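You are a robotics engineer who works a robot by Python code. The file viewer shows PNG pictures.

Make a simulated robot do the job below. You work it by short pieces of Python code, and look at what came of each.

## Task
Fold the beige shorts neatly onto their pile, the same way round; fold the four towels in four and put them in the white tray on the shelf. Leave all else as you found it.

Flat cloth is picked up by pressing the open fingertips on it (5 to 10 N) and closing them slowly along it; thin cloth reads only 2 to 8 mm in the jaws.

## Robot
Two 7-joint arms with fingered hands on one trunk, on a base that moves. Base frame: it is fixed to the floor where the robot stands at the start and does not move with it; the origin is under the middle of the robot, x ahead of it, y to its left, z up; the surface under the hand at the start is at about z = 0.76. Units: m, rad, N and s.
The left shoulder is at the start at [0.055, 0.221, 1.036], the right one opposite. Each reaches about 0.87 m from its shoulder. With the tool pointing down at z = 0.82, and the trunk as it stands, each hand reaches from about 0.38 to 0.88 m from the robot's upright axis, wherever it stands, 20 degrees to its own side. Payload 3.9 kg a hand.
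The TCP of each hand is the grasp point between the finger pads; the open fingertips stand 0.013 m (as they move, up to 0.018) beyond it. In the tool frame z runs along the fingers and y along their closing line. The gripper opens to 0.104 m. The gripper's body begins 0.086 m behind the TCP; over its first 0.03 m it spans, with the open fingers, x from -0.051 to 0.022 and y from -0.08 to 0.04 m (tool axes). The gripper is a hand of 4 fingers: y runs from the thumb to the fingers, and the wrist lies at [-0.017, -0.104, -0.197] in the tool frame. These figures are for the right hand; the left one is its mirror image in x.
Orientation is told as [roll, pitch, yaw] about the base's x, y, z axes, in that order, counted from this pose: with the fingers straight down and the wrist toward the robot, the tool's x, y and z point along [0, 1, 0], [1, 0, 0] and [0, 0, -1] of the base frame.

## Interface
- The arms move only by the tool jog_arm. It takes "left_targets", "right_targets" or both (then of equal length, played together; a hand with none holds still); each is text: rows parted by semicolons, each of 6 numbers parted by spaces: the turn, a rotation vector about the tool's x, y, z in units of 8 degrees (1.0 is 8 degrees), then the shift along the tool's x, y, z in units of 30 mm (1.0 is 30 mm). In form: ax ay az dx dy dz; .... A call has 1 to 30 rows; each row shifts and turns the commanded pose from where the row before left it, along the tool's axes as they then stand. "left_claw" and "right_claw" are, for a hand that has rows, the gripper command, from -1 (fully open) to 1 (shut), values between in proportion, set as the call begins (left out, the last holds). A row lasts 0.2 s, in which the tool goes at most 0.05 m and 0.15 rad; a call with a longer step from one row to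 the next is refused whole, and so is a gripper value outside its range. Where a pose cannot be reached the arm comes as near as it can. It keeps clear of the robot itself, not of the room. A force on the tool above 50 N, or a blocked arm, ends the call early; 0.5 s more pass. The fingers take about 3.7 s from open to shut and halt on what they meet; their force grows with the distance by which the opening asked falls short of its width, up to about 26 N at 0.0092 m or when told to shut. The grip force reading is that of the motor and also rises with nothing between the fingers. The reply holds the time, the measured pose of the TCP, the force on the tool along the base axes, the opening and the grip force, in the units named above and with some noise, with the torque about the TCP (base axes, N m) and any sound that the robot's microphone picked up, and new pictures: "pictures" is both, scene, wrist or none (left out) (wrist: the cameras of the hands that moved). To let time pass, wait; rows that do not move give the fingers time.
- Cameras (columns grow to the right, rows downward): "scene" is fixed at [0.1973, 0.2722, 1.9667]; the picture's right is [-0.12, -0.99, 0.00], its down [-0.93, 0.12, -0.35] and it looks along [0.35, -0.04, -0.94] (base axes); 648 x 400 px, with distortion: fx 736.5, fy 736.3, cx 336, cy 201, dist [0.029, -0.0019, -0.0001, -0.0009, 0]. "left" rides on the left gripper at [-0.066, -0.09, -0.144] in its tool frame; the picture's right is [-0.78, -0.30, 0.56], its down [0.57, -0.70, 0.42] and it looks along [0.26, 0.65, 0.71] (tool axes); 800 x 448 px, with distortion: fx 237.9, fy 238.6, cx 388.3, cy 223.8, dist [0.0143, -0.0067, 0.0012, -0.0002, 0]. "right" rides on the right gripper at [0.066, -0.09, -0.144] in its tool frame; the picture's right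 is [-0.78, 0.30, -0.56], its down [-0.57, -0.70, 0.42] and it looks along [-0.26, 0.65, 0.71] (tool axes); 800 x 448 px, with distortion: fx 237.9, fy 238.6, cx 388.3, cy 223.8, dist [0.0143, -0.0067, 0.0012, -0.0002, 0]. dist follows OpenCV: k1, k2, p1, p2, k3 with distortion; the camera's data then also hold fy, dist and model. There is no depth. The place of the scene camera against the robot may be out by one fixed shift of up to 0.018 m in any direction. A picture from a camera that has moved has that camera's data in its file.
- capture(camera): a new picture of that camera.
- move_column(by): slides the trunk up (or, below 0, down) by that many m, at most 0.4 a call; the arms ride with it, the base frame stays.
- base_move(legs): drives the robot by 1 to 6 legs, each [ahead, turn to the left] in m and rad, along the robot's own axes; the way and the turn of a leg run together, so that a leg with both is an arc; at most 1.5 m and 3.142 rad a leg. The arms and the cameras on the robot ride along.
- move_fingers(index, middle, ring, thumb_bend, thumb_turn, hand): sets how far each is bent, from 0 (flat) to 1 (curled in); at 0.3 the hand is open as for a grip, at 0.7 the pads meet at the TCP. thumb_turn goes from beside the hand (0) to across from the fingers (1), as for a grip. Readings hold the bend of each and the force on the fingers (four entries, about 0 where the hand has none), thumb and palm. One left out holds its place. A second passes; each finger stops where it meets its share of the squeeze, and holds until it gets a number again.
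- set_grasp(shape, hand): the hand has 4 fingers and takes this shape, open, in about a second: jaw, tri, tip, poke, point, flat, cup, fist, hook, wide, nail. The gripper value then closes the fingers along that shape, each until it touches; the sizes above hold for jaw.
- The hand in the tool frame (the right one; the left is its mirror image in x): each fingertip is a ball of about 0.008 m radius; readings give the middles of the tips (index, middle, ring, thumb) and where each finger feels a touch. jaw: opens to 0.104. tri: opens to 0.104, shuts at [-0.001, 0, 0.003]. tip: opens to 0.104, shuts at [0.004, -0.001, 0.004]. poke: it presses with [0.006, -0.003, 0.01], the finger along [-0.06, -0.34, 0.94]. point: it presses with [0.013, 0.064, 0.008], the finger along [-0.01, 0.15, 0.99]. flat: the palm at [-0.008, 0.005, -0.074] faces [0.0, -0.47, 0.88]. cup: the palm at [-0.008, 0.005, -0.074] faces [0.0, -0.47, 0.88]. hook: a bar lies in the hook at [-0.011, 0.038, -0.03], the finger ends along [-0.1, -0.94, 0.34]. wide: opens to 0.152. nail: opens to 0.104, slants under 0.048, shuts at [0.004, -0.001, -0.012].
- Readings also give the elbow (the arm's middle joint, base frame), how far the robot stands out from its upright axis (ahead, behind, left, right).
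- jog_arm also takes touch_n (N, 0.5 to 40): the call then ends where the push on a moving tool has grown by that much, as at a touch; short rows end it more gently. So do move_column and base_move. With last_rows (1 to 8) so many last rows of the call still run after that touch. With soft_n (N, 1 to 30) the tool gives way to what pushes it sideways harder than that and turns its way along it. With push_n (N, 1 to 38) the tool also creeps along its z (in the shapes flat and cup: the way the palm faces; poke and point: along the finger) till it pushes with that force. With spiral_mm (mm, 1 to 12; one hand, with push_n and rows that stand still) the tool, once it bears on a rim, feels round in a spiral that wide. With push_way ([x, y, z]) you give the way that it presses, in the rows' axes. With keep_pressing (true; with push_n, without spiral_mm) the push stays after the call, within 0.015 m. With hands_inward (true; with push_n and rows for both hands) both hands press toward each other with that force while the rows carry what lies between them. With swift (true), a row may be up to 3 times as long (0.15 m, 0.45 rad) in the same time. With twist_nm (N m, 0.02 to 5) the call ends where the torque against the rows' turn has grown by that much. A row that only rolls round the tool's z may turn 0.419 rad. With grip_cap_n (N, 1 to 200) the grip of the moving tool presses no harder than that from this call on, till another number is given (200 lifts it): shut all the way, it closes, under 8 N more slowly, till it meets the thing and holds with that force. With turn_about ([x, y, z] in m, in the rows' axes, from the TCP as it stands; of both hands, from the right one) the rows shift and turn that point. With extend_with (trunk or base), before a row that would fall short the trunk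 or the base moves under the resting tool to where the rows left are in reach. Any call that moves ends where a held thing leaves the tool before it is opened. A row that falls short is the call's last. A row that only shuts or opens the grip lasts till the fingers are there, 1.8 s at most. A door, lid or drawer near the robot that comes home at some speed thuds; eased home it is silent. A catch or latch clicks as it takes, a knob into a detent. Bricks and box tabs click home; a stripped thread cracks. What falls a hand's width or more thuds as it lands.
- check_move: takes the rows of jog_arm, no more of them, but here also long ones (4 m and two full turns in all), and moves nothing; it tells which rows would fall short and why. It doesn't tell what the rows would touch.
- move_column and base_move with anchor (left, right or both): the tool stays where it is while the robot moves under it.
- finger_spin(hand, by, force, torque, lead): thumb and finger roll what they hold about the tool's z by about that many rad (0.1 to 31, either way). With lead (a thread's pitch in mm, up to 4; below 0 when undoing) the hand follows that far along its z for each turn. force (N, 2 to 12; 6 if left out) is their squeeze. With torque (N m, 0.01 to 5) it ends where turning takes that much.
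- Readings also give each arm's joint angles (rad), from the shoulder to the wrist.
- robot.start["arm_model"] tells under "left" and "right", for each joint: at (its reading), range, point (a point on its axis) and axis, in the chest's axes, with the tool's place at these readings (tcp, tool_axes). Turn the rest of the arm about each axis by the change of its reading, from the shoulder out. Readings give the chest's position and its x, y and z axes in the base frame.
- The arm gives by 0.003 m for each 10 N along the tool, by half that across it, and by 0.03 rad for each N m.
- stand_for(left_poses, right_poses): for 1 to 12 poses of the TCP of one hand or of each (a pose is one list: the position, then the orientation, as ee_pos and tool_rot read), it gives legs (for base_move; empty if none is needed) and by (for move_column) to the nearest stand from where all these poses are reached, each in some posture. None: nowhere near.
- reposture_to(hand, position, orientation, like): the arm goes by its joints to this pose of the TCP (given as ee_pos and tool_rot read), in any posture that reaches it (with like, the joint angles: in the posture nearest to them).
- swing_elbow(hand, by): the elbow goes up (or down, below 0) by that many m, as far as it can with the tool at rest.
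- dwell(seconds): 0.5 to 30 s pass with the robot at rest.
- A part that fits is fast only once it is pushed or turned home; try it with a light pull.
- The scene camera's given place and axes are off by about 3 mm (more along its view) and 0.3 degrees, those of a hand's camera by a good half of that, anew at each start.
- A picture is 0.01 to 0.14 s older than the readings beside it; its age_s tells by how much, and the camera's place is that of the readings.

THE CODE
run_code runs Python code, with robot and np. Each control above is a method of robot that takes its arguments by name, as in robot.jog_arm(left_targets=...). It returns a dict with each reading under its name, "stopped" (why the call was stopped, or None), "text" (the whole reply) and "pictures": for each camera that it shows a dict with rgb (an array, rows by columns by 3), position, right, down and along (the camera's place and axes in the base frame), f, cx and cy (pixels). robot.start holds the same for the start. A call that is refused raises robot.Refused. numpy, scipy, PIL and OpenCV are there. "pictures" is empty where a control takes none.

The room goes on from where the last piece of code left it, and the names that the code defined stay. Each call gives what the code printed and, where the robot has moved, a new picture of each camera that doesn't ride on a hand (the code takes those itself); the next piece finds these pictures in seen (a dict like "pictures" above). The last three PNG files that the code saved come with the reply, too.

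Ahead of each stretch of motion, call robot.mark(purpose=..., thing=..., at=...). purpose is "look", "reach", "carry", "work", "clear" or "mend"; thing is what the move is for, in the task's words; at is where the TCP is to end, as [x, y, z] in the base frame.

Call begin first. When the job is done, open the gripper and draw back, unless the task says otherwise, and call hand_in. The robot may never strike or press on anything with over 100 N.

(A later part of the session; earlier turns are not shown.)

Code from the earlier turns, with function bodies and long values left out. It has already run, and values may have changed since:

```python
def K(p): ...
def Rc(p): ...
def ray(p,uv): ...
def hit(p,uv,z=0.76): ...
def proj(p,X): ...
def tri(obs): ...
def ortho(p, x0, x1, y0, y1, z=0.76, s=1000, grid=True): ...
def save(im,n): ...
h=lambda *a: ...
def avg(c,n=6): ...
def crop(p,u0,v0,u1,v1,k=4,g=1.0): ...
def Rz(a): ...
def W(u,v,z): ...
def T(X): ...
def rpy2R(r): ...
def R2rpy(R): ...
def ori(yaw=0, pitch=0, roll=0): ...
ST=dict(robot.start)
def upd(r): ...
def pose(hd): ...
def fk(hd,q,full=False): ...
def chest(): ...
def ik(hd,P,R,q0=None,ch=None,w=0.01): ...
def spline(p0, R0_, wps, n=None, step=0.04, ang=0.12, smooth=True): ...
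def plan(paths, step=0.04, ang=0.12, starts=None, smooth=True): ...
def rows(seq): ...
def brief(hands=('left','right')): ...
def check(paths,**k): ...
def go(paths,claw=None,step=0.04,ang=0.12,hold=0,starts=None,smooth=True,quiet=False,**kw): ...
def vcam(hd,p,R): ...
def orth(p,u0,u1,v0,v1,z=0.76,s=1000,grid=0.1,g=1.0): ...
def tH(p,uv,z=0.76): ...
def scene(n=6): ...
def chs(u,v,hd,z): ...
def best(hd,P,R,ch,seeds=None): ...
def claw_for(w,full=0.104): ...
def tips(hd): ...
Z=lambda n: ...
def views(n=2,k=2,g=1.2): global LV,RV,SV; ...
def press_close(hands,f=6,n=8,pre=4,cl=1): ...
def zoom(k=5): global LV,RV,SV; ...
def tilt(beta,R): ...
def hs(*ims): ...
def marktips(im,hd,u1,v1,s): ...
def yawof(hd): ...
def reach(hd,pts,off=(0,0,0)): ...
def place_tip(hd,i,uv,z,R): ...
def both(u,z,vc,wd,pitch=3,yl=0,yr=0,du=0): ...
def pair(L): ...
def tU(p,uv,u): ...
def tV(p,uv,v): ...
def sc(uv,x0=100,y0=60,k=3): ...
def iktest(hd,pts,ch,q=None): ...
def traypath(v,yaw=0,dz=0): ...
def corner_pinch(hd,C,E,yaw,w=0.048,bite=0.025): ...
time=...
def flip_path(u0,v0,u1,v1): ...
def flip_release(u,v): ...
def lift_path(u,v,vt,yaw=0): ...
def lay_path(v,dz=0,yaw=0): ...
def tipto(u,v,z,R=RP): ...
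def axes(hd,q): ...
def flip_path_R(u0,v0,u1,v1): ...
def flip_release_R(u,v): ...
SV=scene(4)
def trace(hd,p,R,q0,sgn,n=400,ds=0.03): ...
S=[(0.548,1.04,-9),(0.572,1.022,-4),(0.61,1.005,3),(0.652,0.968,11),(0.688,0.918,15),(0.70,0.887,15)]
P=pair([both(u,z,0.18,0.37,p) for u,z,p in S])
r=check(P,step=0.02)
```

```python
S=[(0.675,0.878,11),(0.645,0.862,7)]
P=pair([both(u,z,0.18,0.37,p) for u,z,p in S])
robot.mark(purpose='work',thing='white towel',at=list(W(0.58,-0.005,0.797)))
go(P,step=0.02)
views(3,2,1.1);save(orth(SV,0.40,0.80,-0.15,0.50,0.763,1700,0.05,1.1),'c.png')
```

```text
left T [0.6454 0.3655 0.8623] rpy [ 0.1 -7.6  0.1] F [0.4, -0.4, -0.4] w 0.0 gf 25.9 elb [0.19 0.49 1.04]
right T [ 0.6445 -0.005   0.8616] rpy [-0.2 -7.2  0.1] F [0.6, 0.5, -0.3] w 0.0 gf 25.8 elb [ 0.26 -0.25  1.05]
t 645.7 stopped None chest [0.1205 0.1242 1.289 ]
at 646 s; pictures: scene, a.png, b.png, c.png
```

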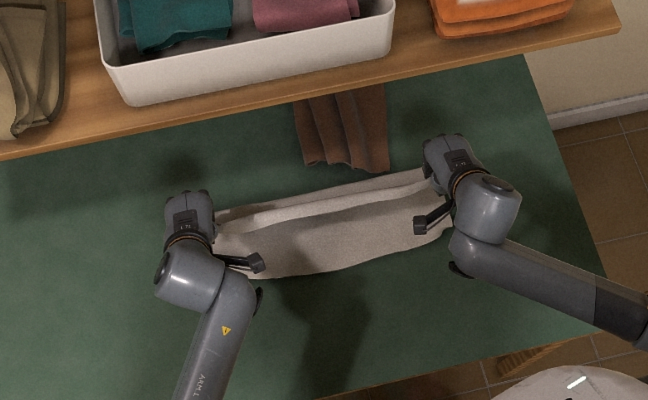

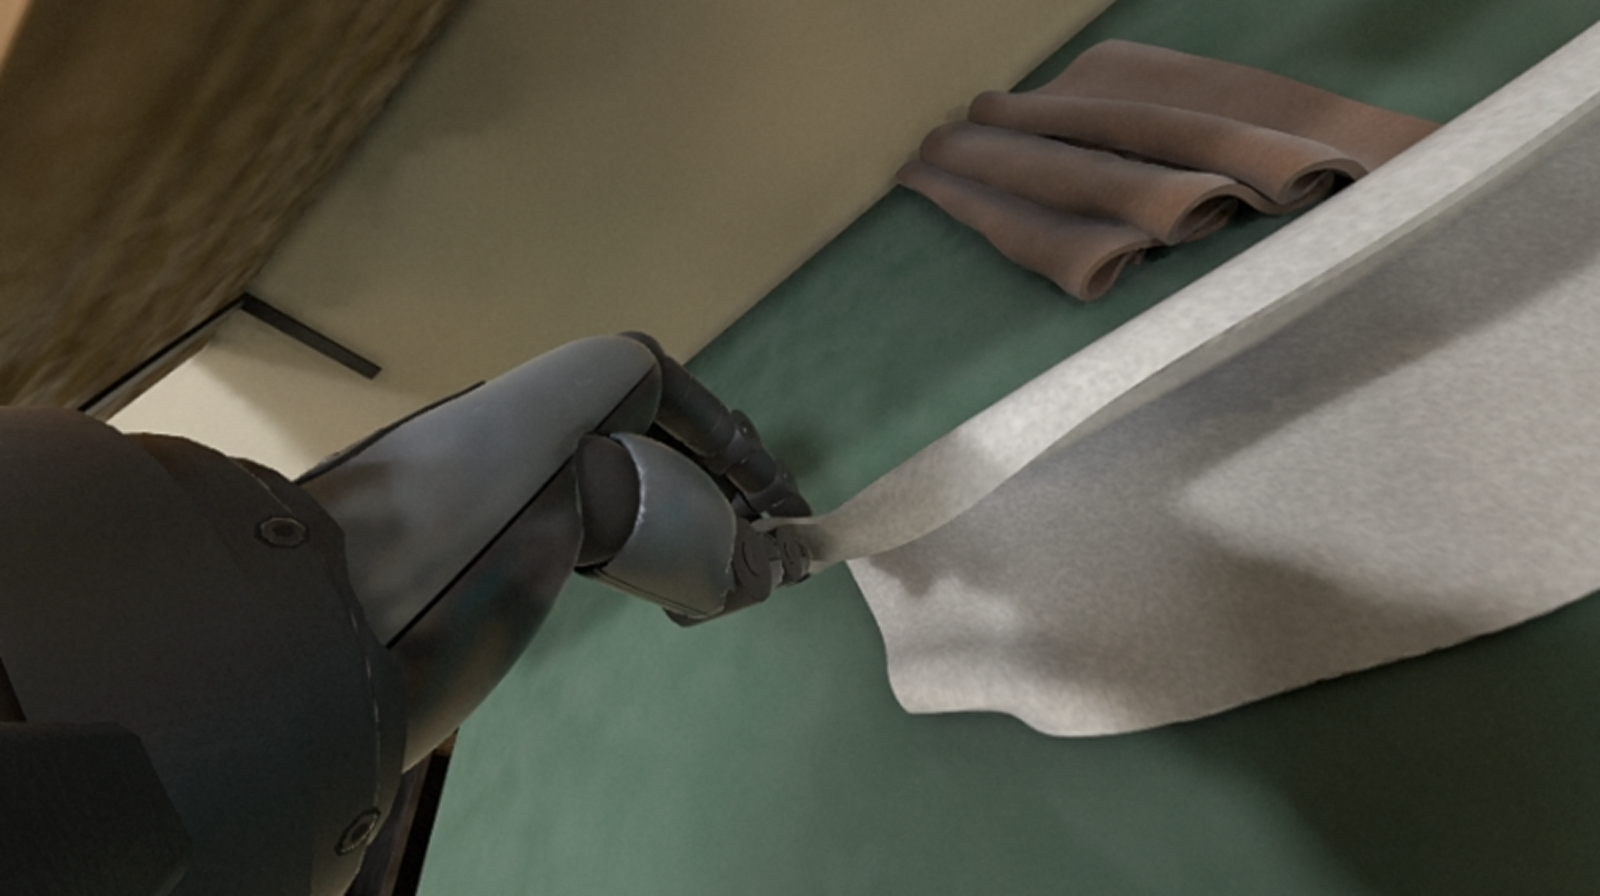

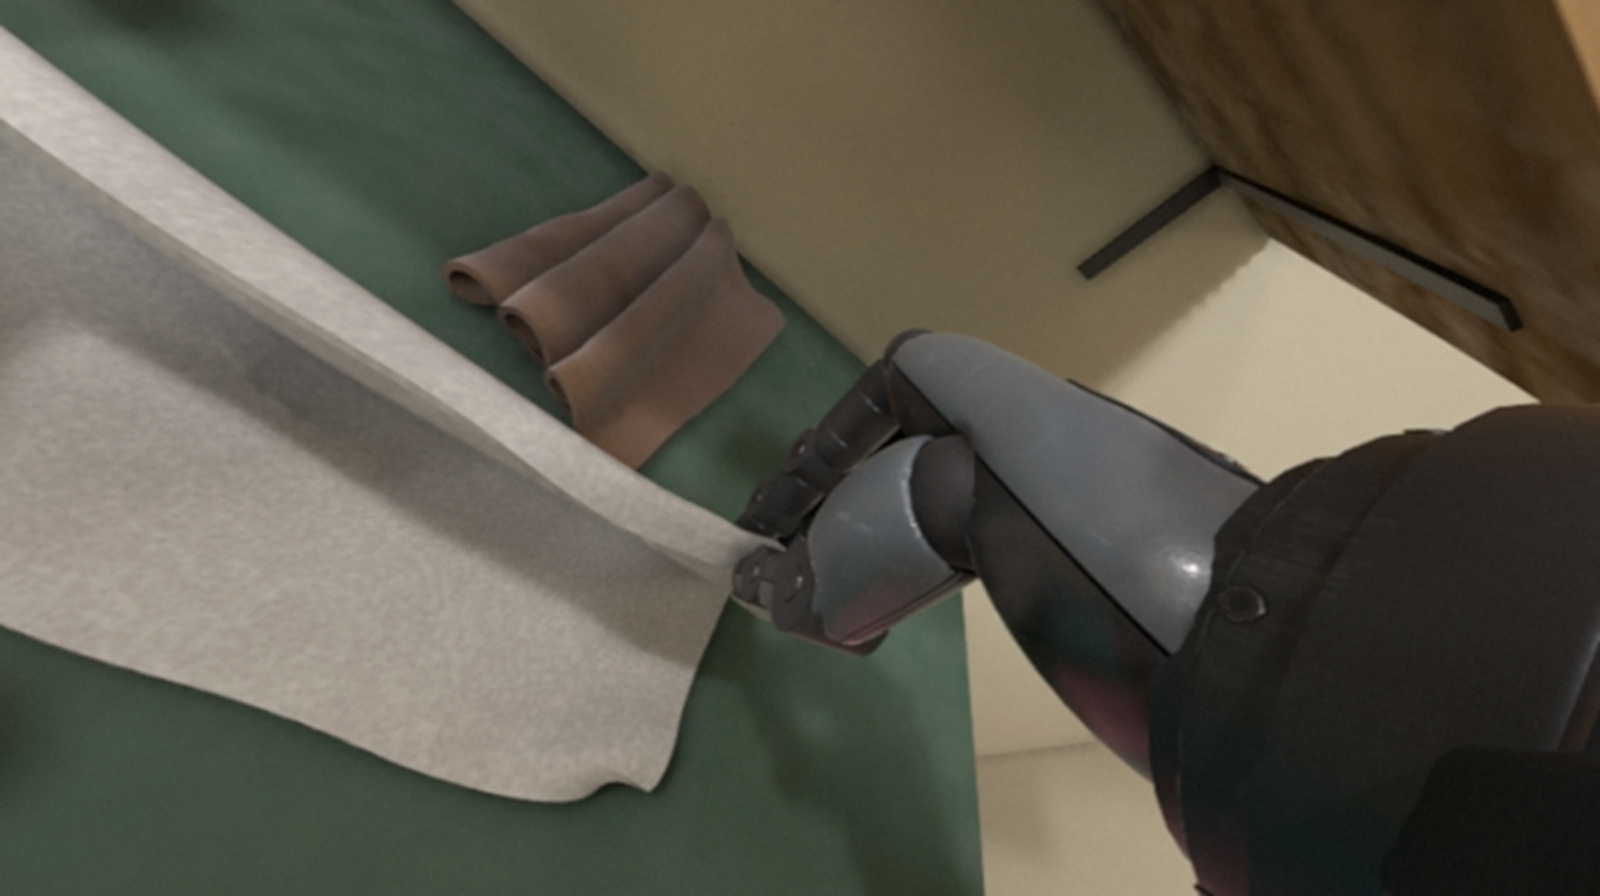

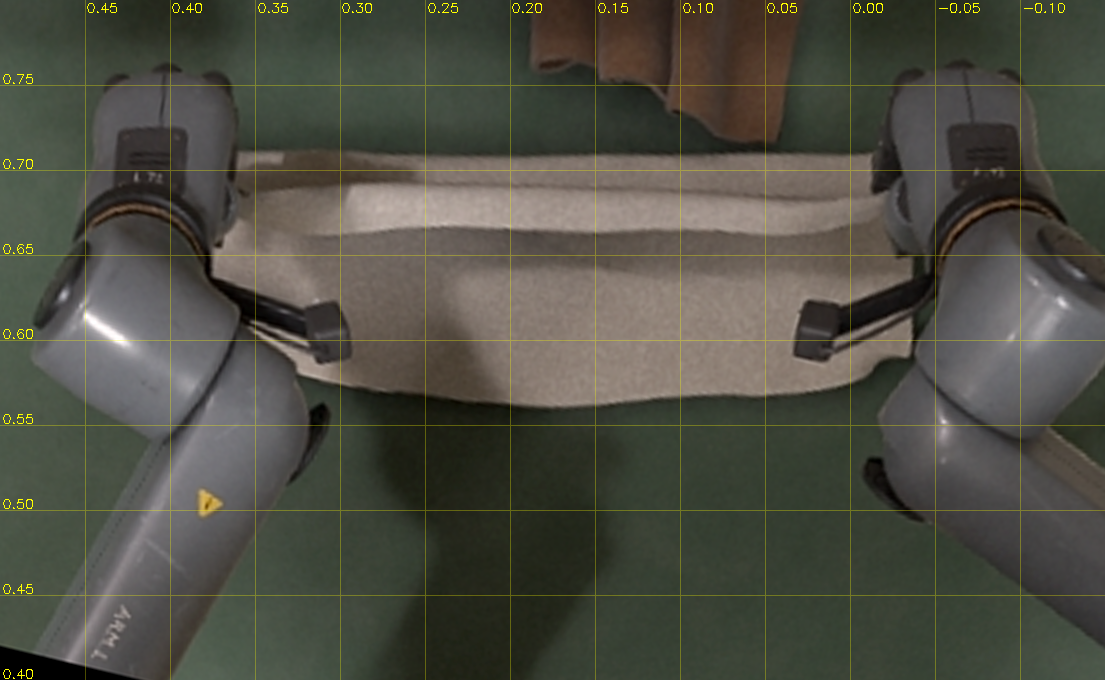

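```python
LV=avg('left',8);RV=avg('right',8)
def enh(im): 
    f=im.astype(float);lo,hi=np.percentile(f,2),np.percentile(f,99.5);return (np.clip((f-lo)/(hi-lo),0,1)*255).astype(np.uint8)
save(enh(crop(LV,410,270,600,390,7,1.0)),'a.png');save(enh(crop(RV,220,300,400,420,7,1.0)),'b.png')
for p in [(910,712),(1005,712),(1060,737),(1300,688),(886,650),(850,565)]: print('L',p,tH(LV,h(*p),0.765).round(3))
for p in [(652,792),(610,783),(550,801),(400,765),(690,690),(728,600)]: print('R',p,tH(RV,h(*p),0.765).round(3))
```

```text
L (910, 712) [0.607 0.377 0.765]
L (1005, 712) [0.592 0.34  0.765]
L (1060, 737) [0.577 0.327 0.765]
L (1300, 688) [0.564 0.256 0.765]
L (886, 650) [0.635 0.377 0.765]
L (850, 565) [0.686 0.378 0.765]
R (652, 792) [ 0.581 -0.034  0.765]
R (610, 783) [ 0.578 -0.015  0.765]
R (550, 801) [0.566 0.004 0.765]
R (400, 765) [0.56  0.055 0.765]
R (690, 690) [ 0.623 -0.035  0.765]
R (728, 600) [ 0.674 -0.038  0.765]
at 646 s; pictures: a.png, b.png
```

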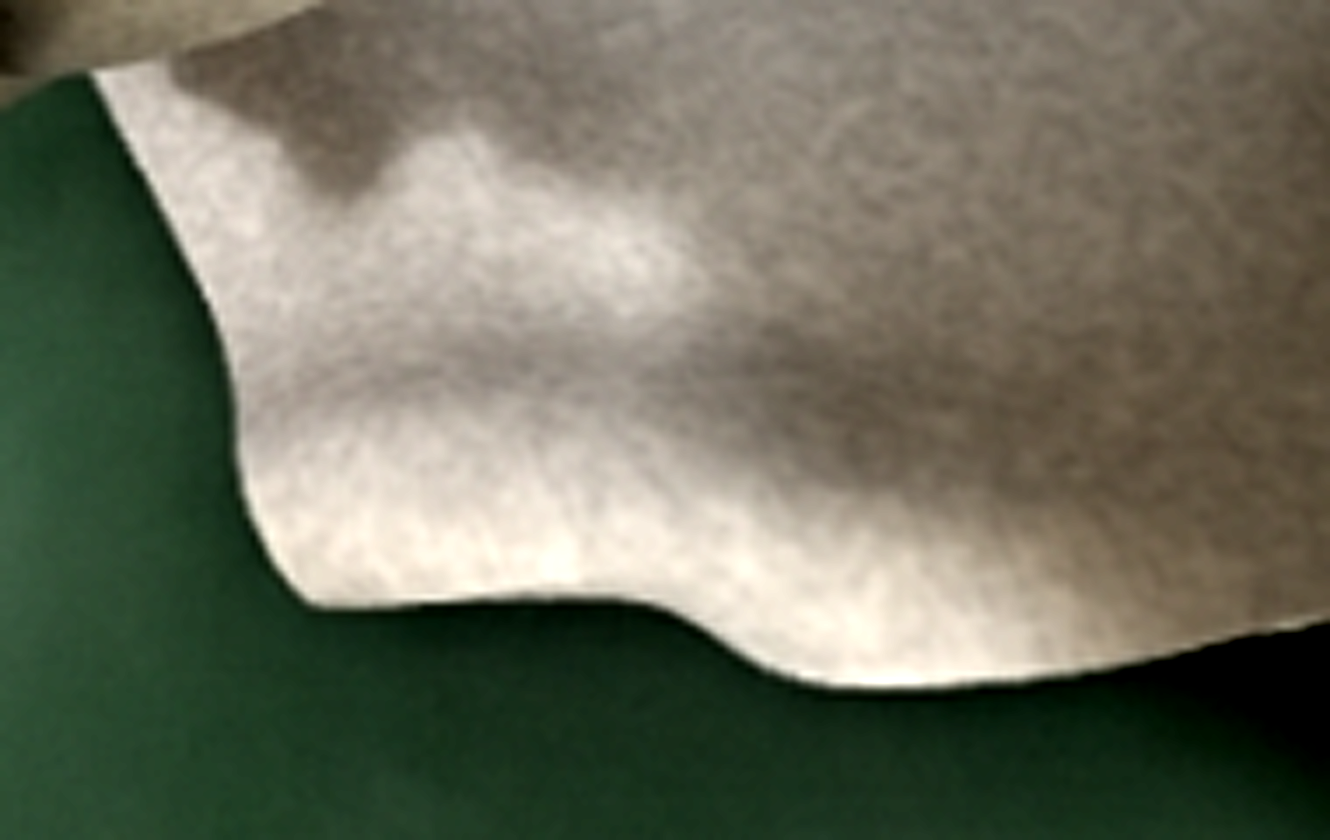

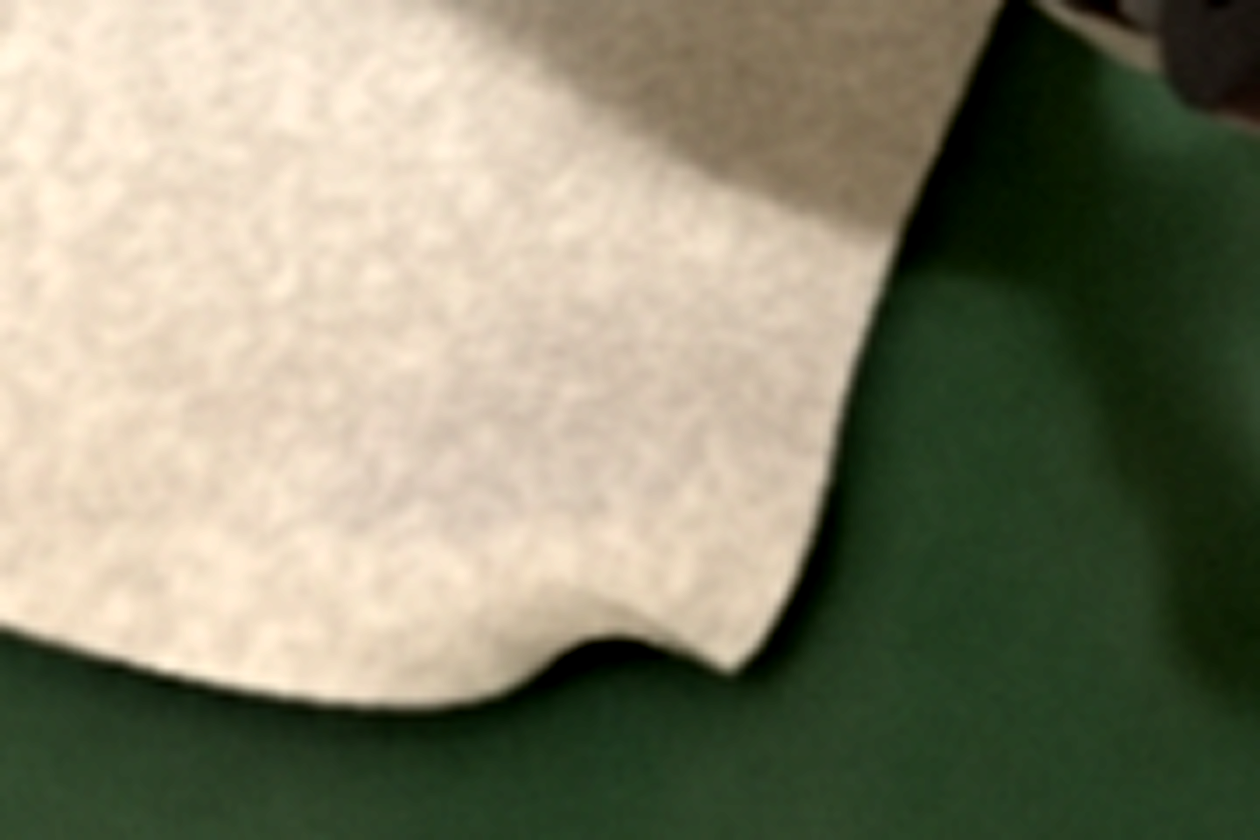

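```python
robot.mark(purpose='mend',thing='white towel',at=list(W(0.555,-0.005,1.10)))
for u,z,p in ((0.55,1.10,-10),(0.555,1.10,-8),(0.565,1.10,-5),(0.575,1.10,-3)):
    P=pair([both(0.62,0.93,0.18,0.37,3),both(0.585,1.02,0.18,0.37,-4),both(u,z,0.18,0.37,p)]);r=check(P,step=0.028)
    if 'every row' in r['text']: break
if 'every row' in r['text']:
    go(P,step=0.028,hold=2)
    time.sleep(2);views(2,2,1.1);save(crop(SV,120,60,600,380,2,1.1),'c.png')
```

```text
10 rows: right hand would fall short: row 10 (row 10: joint 4, 6 at its end (1 is at the shoulder); short by 0.009 m and 0.017 rad; another posture of the arm reaches the last pose; with extend_with the robot looks for a place from which the rows are in reach)
left fingertips at the last pose, as now bent (base frame): [[0.519, 0.415, 1.094], [0.516, 0.434, 1.094], [0.507, 0.451, 1.101], [0.502, 0.421, 1.099]]
right fingertips at the last pose, as now bent (base frame): [[0.549, 0.06, 1.096], [0.55, 0.043, 1.094], [0.551, 0.025, 1.1], [0.535, 0.051, 1.1]]
10 rows: right hand would fall short: row 10 (row 10: joint 4, 6 at its end (1 is at the shoulder); short by 0.006 m and 0.0 rad; another posture of the arm reaches the last pose; with extend_with the robot looks for a place from which the rows are in reach)
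left fingertips at the last pose, as now bent (base frame): [[0.524, 0.416, 1.094], [0.521, 0.435, 1.095], [0.512, 0.452, 1.101], [0.506, 0.422, 1.099]]
right fingertips at the last pose, as now bent (base frame): [[0.554, 0.061, 1.096], [0.556, 0.043, 1.094], [0.556, 0.025, 1.1], [0.54, 0.051, 1.1]]
9 rows: every row is in reach
left fingertips at the last pose, as now bent (base frame): [[0.534, 0.417, 1.095], [0.531, 0.436, 1.095], [0.522, 0.453, 1.101], [0.517, 0.423, 1.098]]
right fingertips at the last pose, as now bent (base frame): [[0.564, 0.062, 1.096], [0.566, 0.044, 1.095], [0.566, 0.026, 1.1], [0.55, 0.053, 1.099]]
left T [0.5668 0.3649 1.1008] rpy [ 0.1  5.1 -0. ] F [0.2, -0.6, -0.6] w 0.0 gf 26.3 elb [0.26 0.53 1.07]
right T [ 0.566  -0.006   1.0995] rpy [ 0.5  5.  -0. ] F [0.4, 1.1, -0.3] w 0.0 gf 25.8 elb [ 0.33 -0.24  1.08]
t 648.7 stopped None chest [0.1214 0.1242 1.2888]
at 650 s; pictures: scene, a.png, b.png, c.png
```

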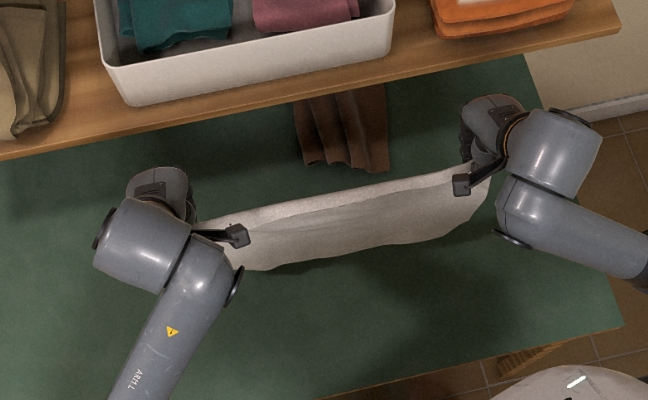

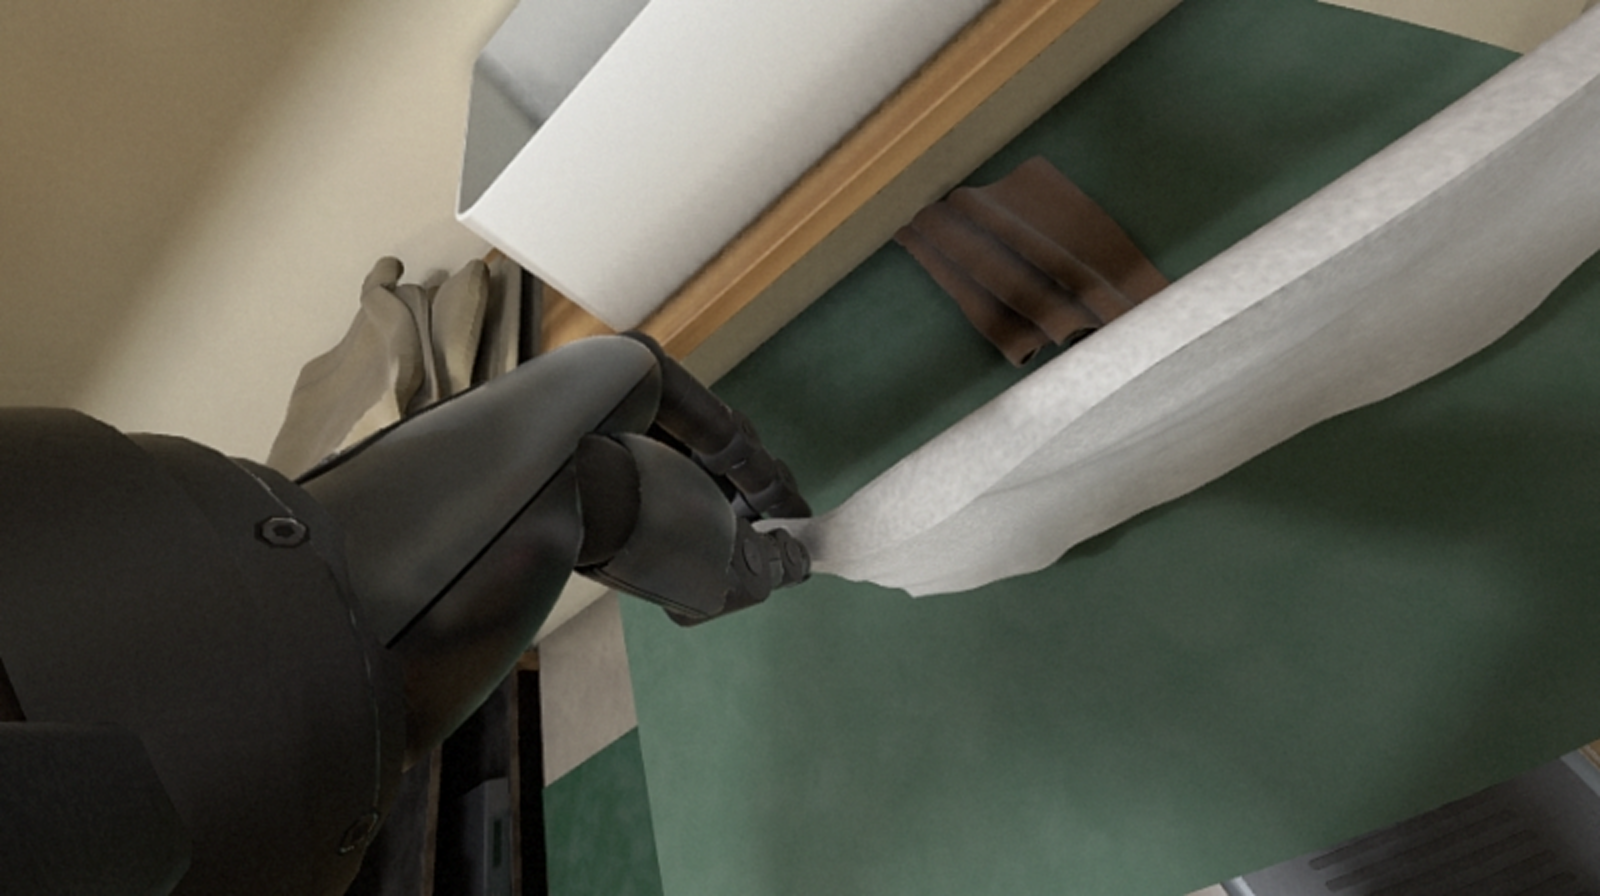

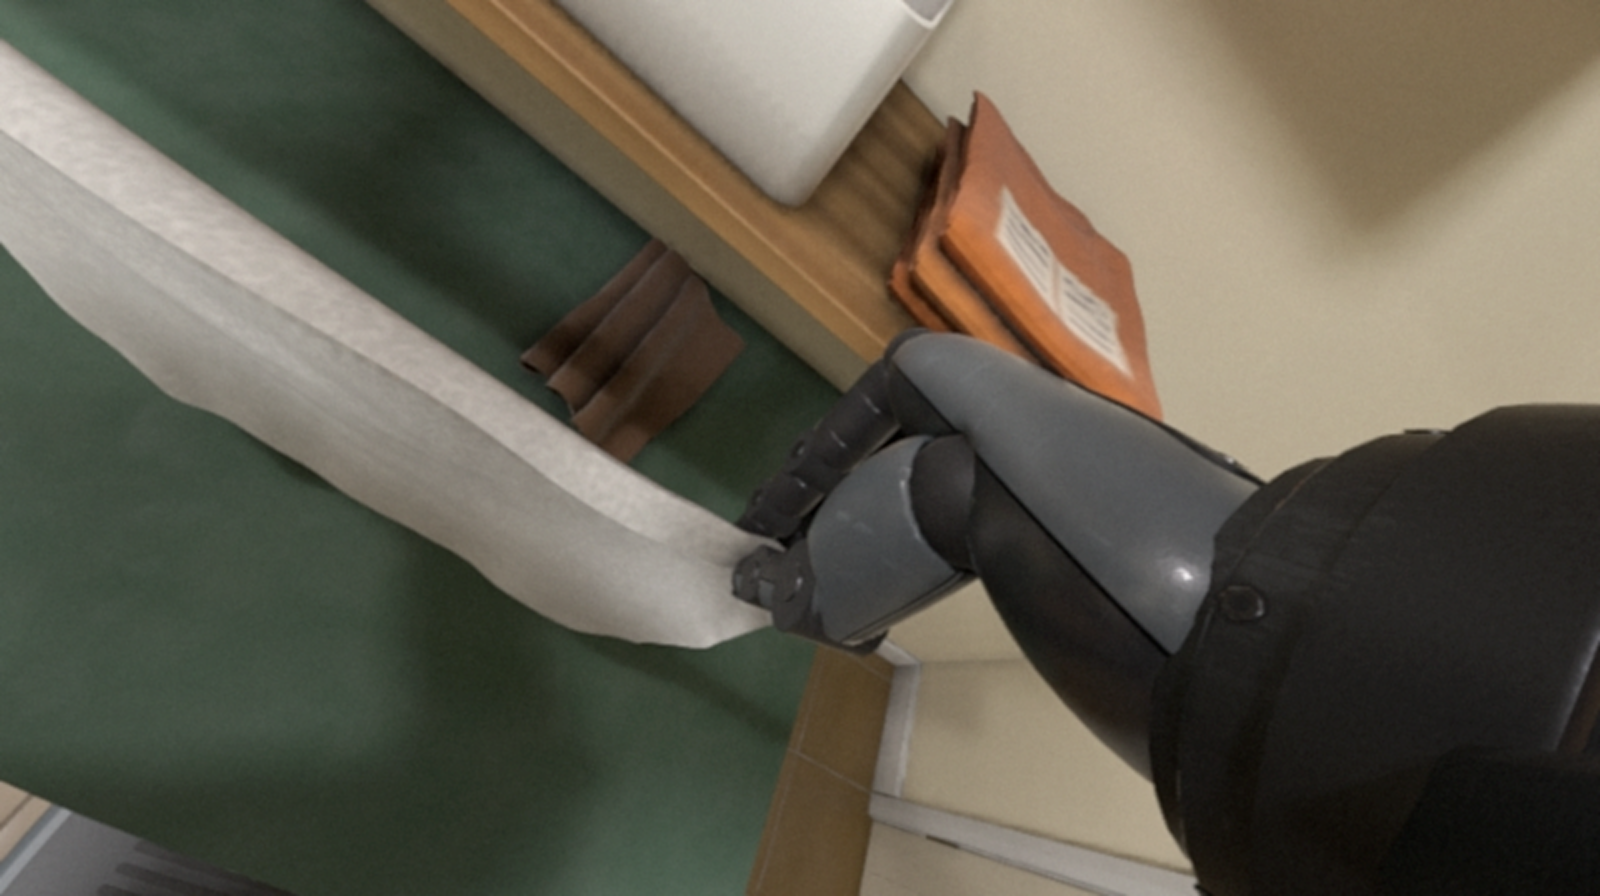

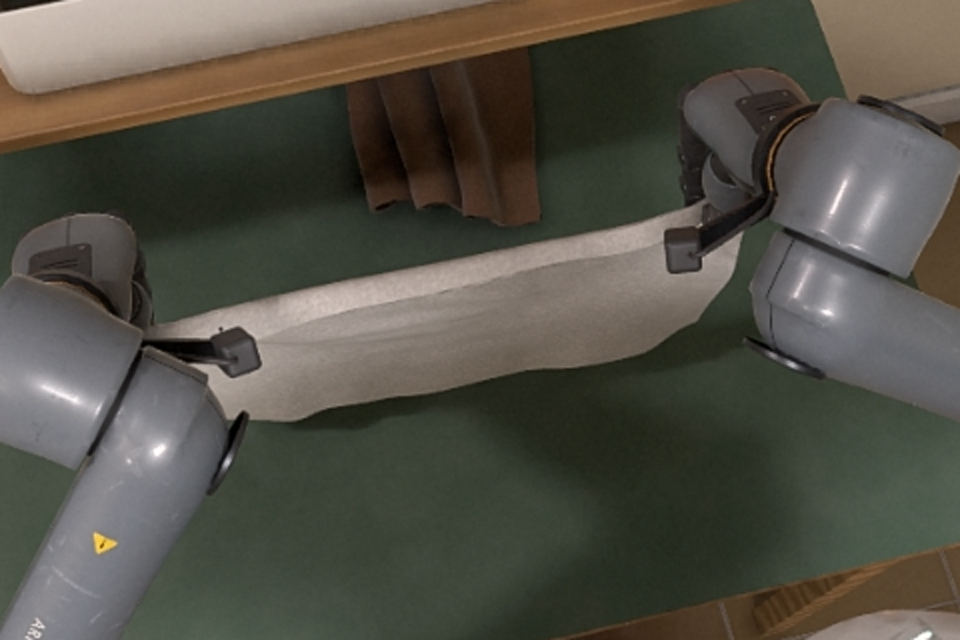

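```python
X,e=tri([(RV,h(708,648)),(SV,sc((700,322),120,60,2))]);print('right corner',T(X).round(3),np.round(e,4))
for z in (0.80,0.82,0.85,0.88): print(z,'Lc',tH(LV,h(915,597),z).round(3),'Lnotch',tH(LV,h(1065,550),z).round(3),tH(SV,sc((320,410),120,60,2),z).round(3),'mid',tH(LV,h(1320,422),z).round(3),tH(SV,sc((520,370),120,60,2),z).round(3),tH(RV,h(400,520),z).round(3))
LV=avg('left',6);RV=avg('right',6)
save(enh(crop(LV,390,220,640,320,6,1.0)),'a.png');save(enh(crop(RV,180,230,420,340,6,1.0)),'b.png');SV=scene(6);save(enh(crop(SV,200,150,510,290,5,1.0)),'c.png')
```

```text
right corner [0.502 0.022 1.129] [0.0171 0.0171]
0.8 Lc [0.601 0.395 0.8  ] Lnotch [0.575 0.268 0.8  ] [0.581 0.268 0.8  ] mid [0.568 0.083 0.8  ] [0.576 0.1   0.8  ] [0.564 0.157 0.8  ]
0.82 Lc [0.596 0.391 0.82 ] Lnotch [0.571 0.269 0.82 ] [0.575 0.268 0.82 ] mid [0.564 0.093 0.82 ] [0.57  0.103 0.82 ] [0.561 0.152 0.82 ]
0.85 Lc [0.589 0.384 0.85 ] Lnotch [0.565 0.271 0.85 ] [0.566 0.268 0.85 ] mid [0.559 0.107 0.85 ] [0.561 0.107 0.85 ] [0.556 0.146 0.85 ]
0.88 Lc [0.581 0.378 0.88 ] Lnotch [0.56  0.274 0.88 ] [0.557 0.267 0.88 ] mid [0.554 0.121 0.88 ] [0.553 0.111 0.88 ] [0.551 0.139 0.88 ]
at 650 s; pictures: a.png, b.png, c.png
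```

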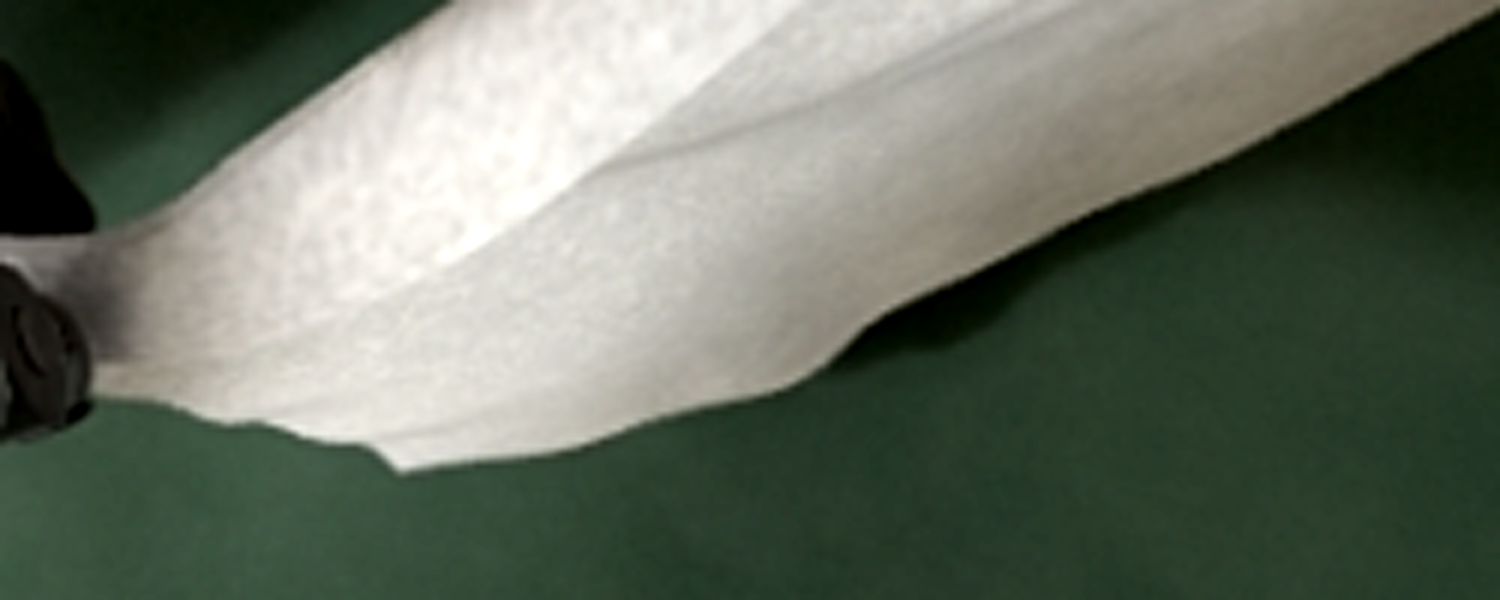

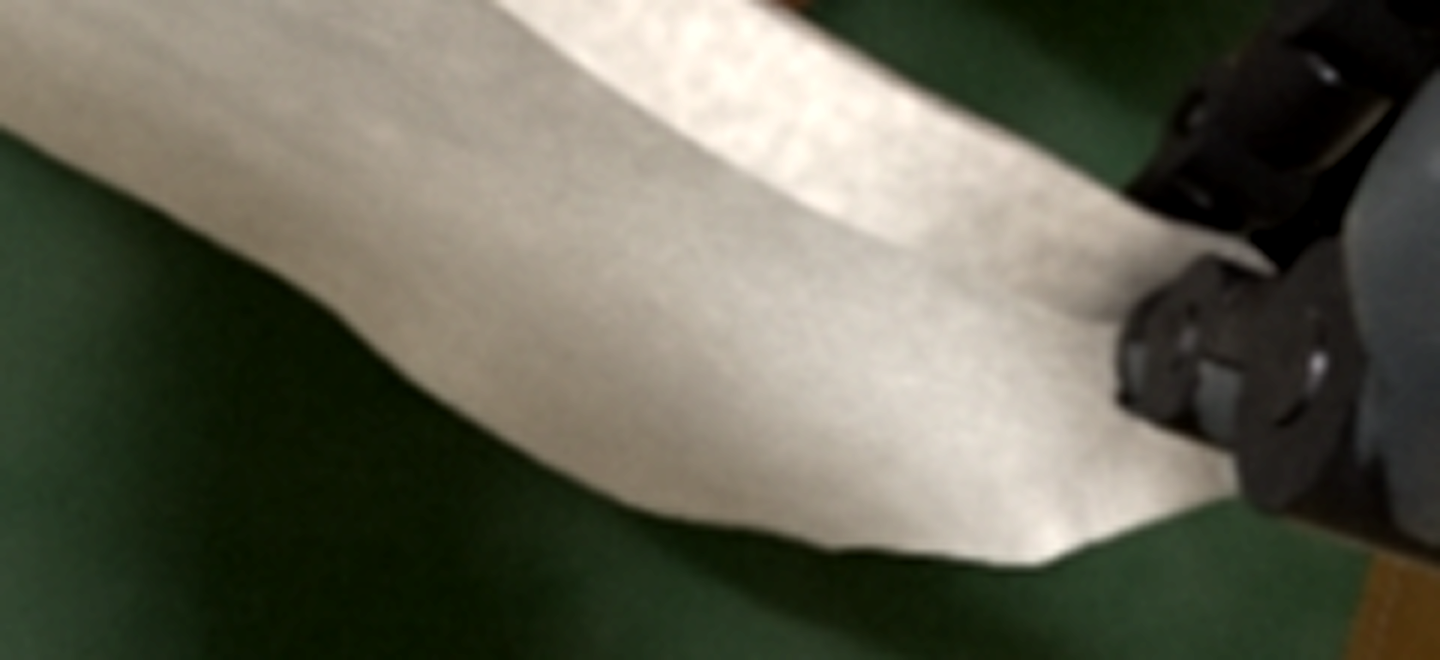

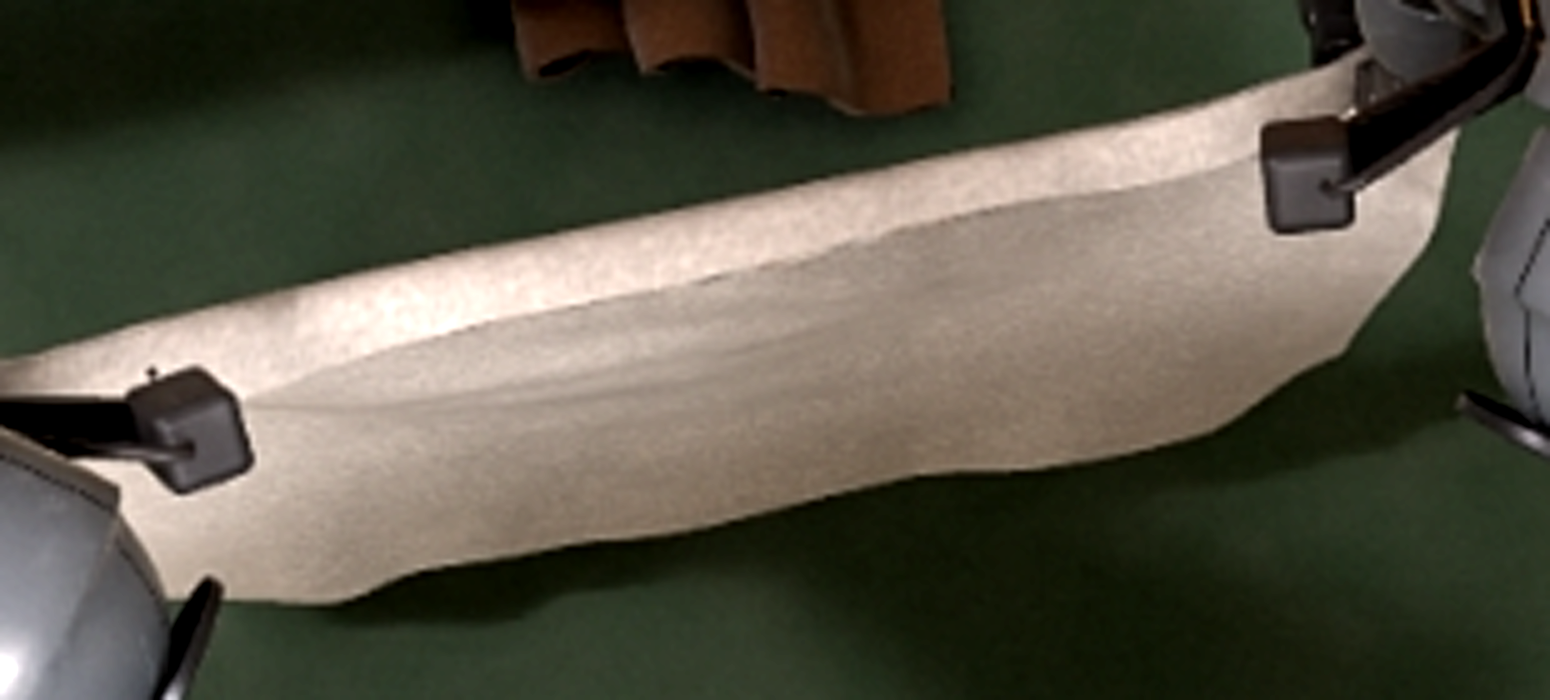

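```python
for yy in (18,14,10):
    P=pair([both(0.547,1.062,0.18,0.362,-12,yy,-yy)]);r=check(P,step=0.02)
    if 'every row' in r['text']: break
print(yy)
if 'every row' in r['text']:
    go(P,step=0.012,ang=0.06,hold=2)
    time.sleep(2);views(3,2,1.1);save(crop(SV,120,60,600,380,2,1.1),'c.png')
```

```text
3 rows: every row is in reach
left fingertips at the last pose, as now bent (base frame): [[0.516, 0.414, 1.055], [0.506, 0.431, 1.055], [0.493, 0.445, 1.062], [0.498, 0.415, 1.06]]
right fingertips at the last pose, as now bent (base frame): [[0.546, 0.064, 1.058], [0.542, 0.047, 1.057], [0.538, 0.029, 1.062], [0.531, 0.059, 1.063]]
18
left T [0.5469 0.3613 1.0618] rpy [-0.1 11.9 17.9] F [0.0, 0.2, -0.6] w 0.0 gf 26.2 elb [0.26 0.52 1.07]
right T [ 0.5472 -0.0013  1.0618] rpy [ -0.2  11.8 -17.6] F [0.8, -0.2, 0.0] w 0.0 gf 26.3 elb [ 0.35 -0.29  1.12]
t 651.8 stopped None chest [0.1212 0.1243 1.2886]
at 653 s; pictures: scene, a.png, b.png, c.png
```

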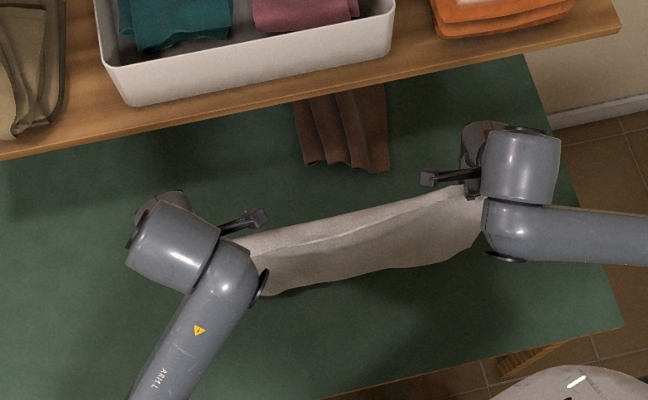

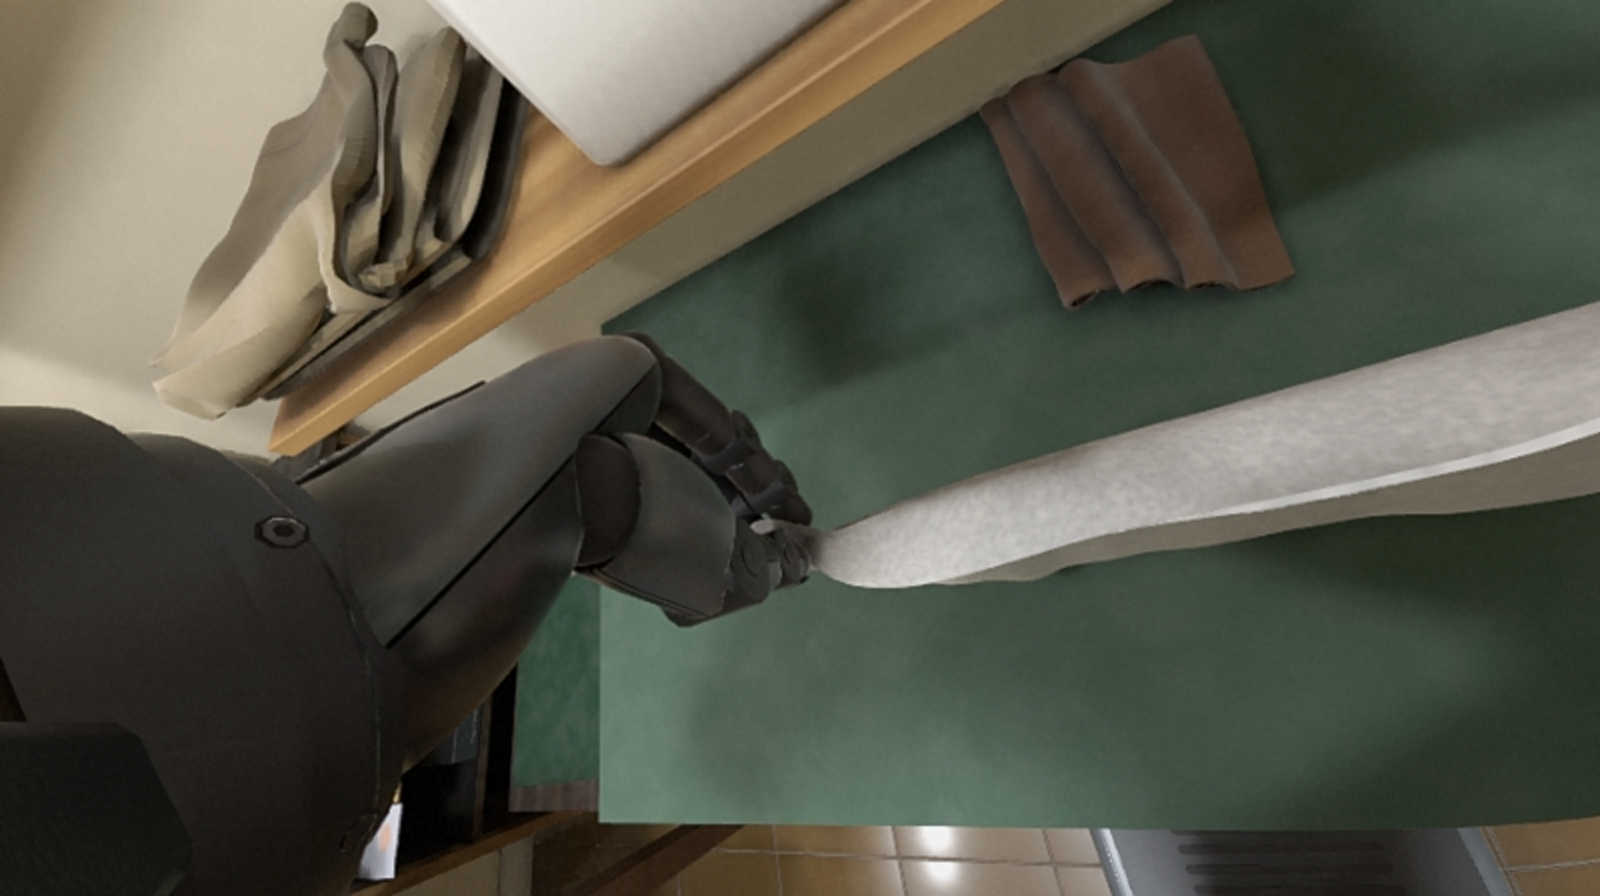

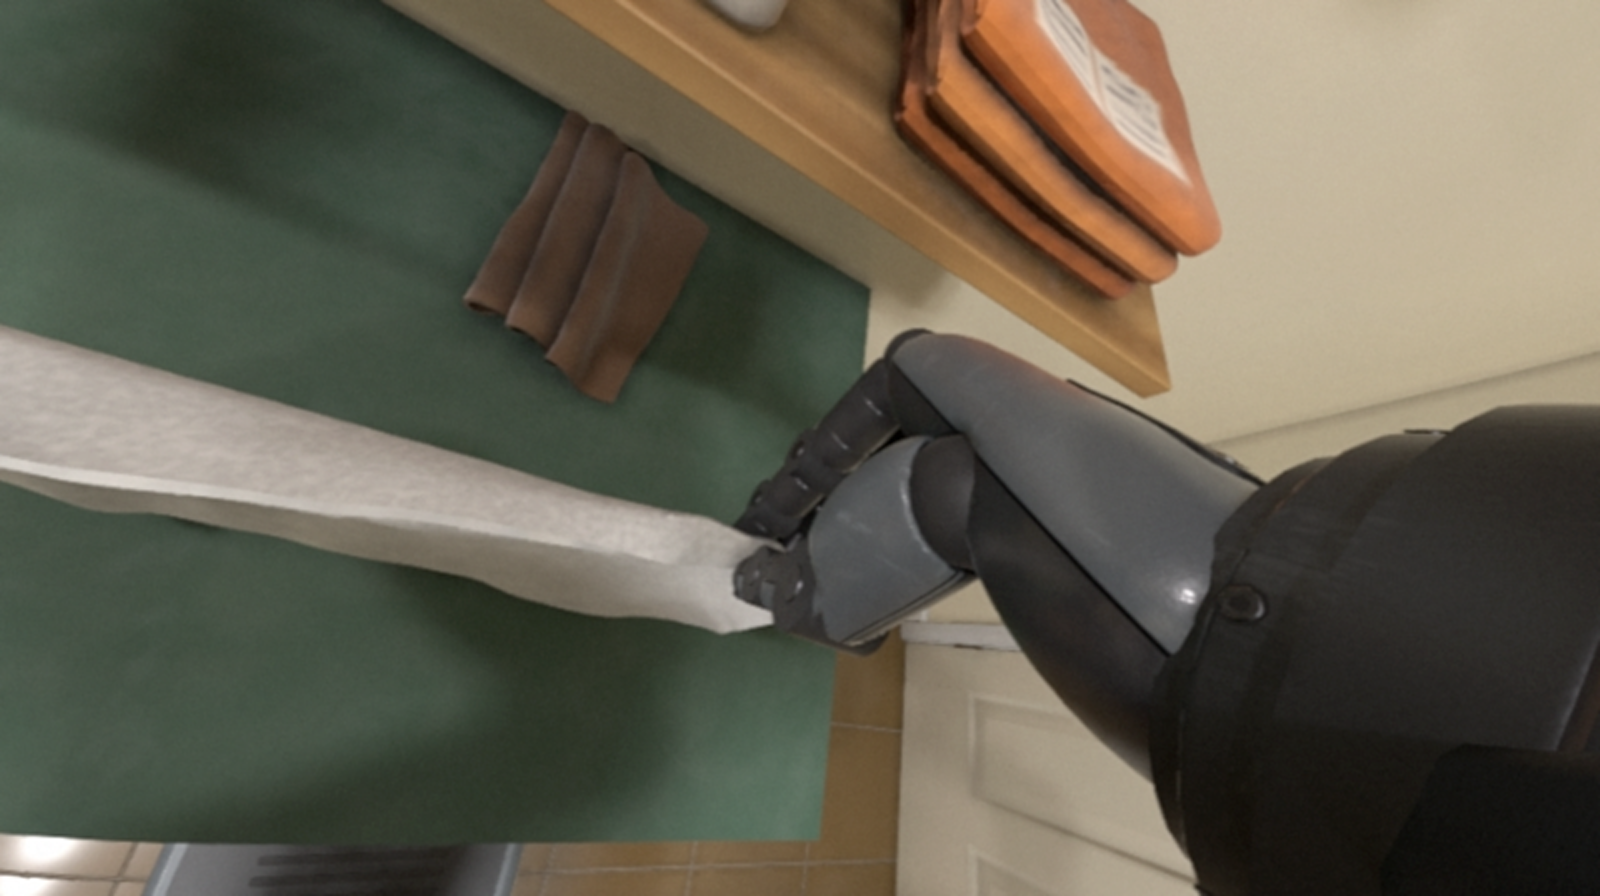

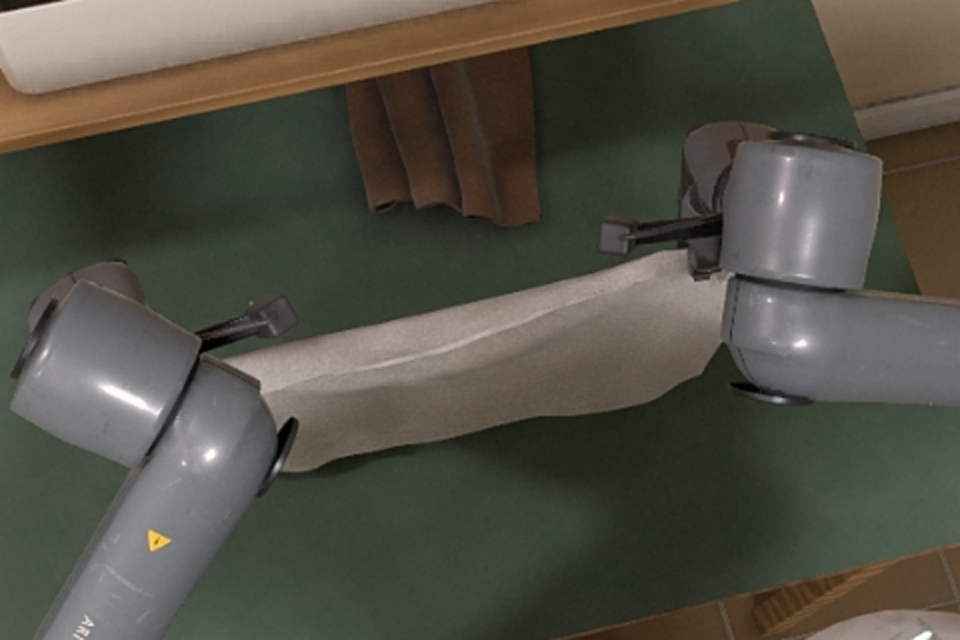

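```python
for u,p,yy in ((0.50,-25,10),(0.50,-25,0),(0.49,-30,0),(0.48,-35,0),(0.50,-20,-15),(0.48,-25,-20)):
    P=pair([both(u,1.05,0.18,0.365,p,yy,-yy)]);o=plan(P,step=0.02);r=robot.check_move(**{hd+'_targets':';'.join(rows(s)) for hd,s in o.items()})
    print(u,p,yy,[l[:150] for l in r['text'].split('\n') if 'fingertips' not in l])
```

```text
0.5 -25 10 ['right hand would fall short: row 2 (row 2: joint 4, 6 at its end (1 is at the shoulder); short by 0.018 m and 0.087 rad; another posture of the arm re']
0.5 -25 0 ['right hand would fall short: row 2 (row 2: joint 4, 6 at its end (1 is at the shoulder); short by 0.008 m and 0.052 rad; another posture of the arm re']
0.49 -30 0 ['every row is in reach']
0.48 -35 0 ['every row is in reach']
0.5 -20 -15 ['left hand would fall short: row 4 (row 4: joint 4, 6 at its end (1 is at the shoulder); short by 0.011 m and 0.122 rad; another posture of the arm rea', 'right hand would fall short: row 2, 4 (row 2: joint 4, 6 at its end (1 is at the shoulder); short by 0.011 m and 0.122 rad; another posture of the arm']
0.48 -25 -20 ['left hand would fall short: row 3, 4, 6 (row 3: joint 4, 6 at its end (1 is at the shoulder); short by 0.008 m and 0.052 rad; another posture of the a', 'right hand would fall short: row 2, 3, 4, 6 (row 2: joint 4, 6 at its end (1 is at the shoulder); short by 0.013 m and 0.122 rad; another posture of t']
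at 653 s; pictures: scene
```

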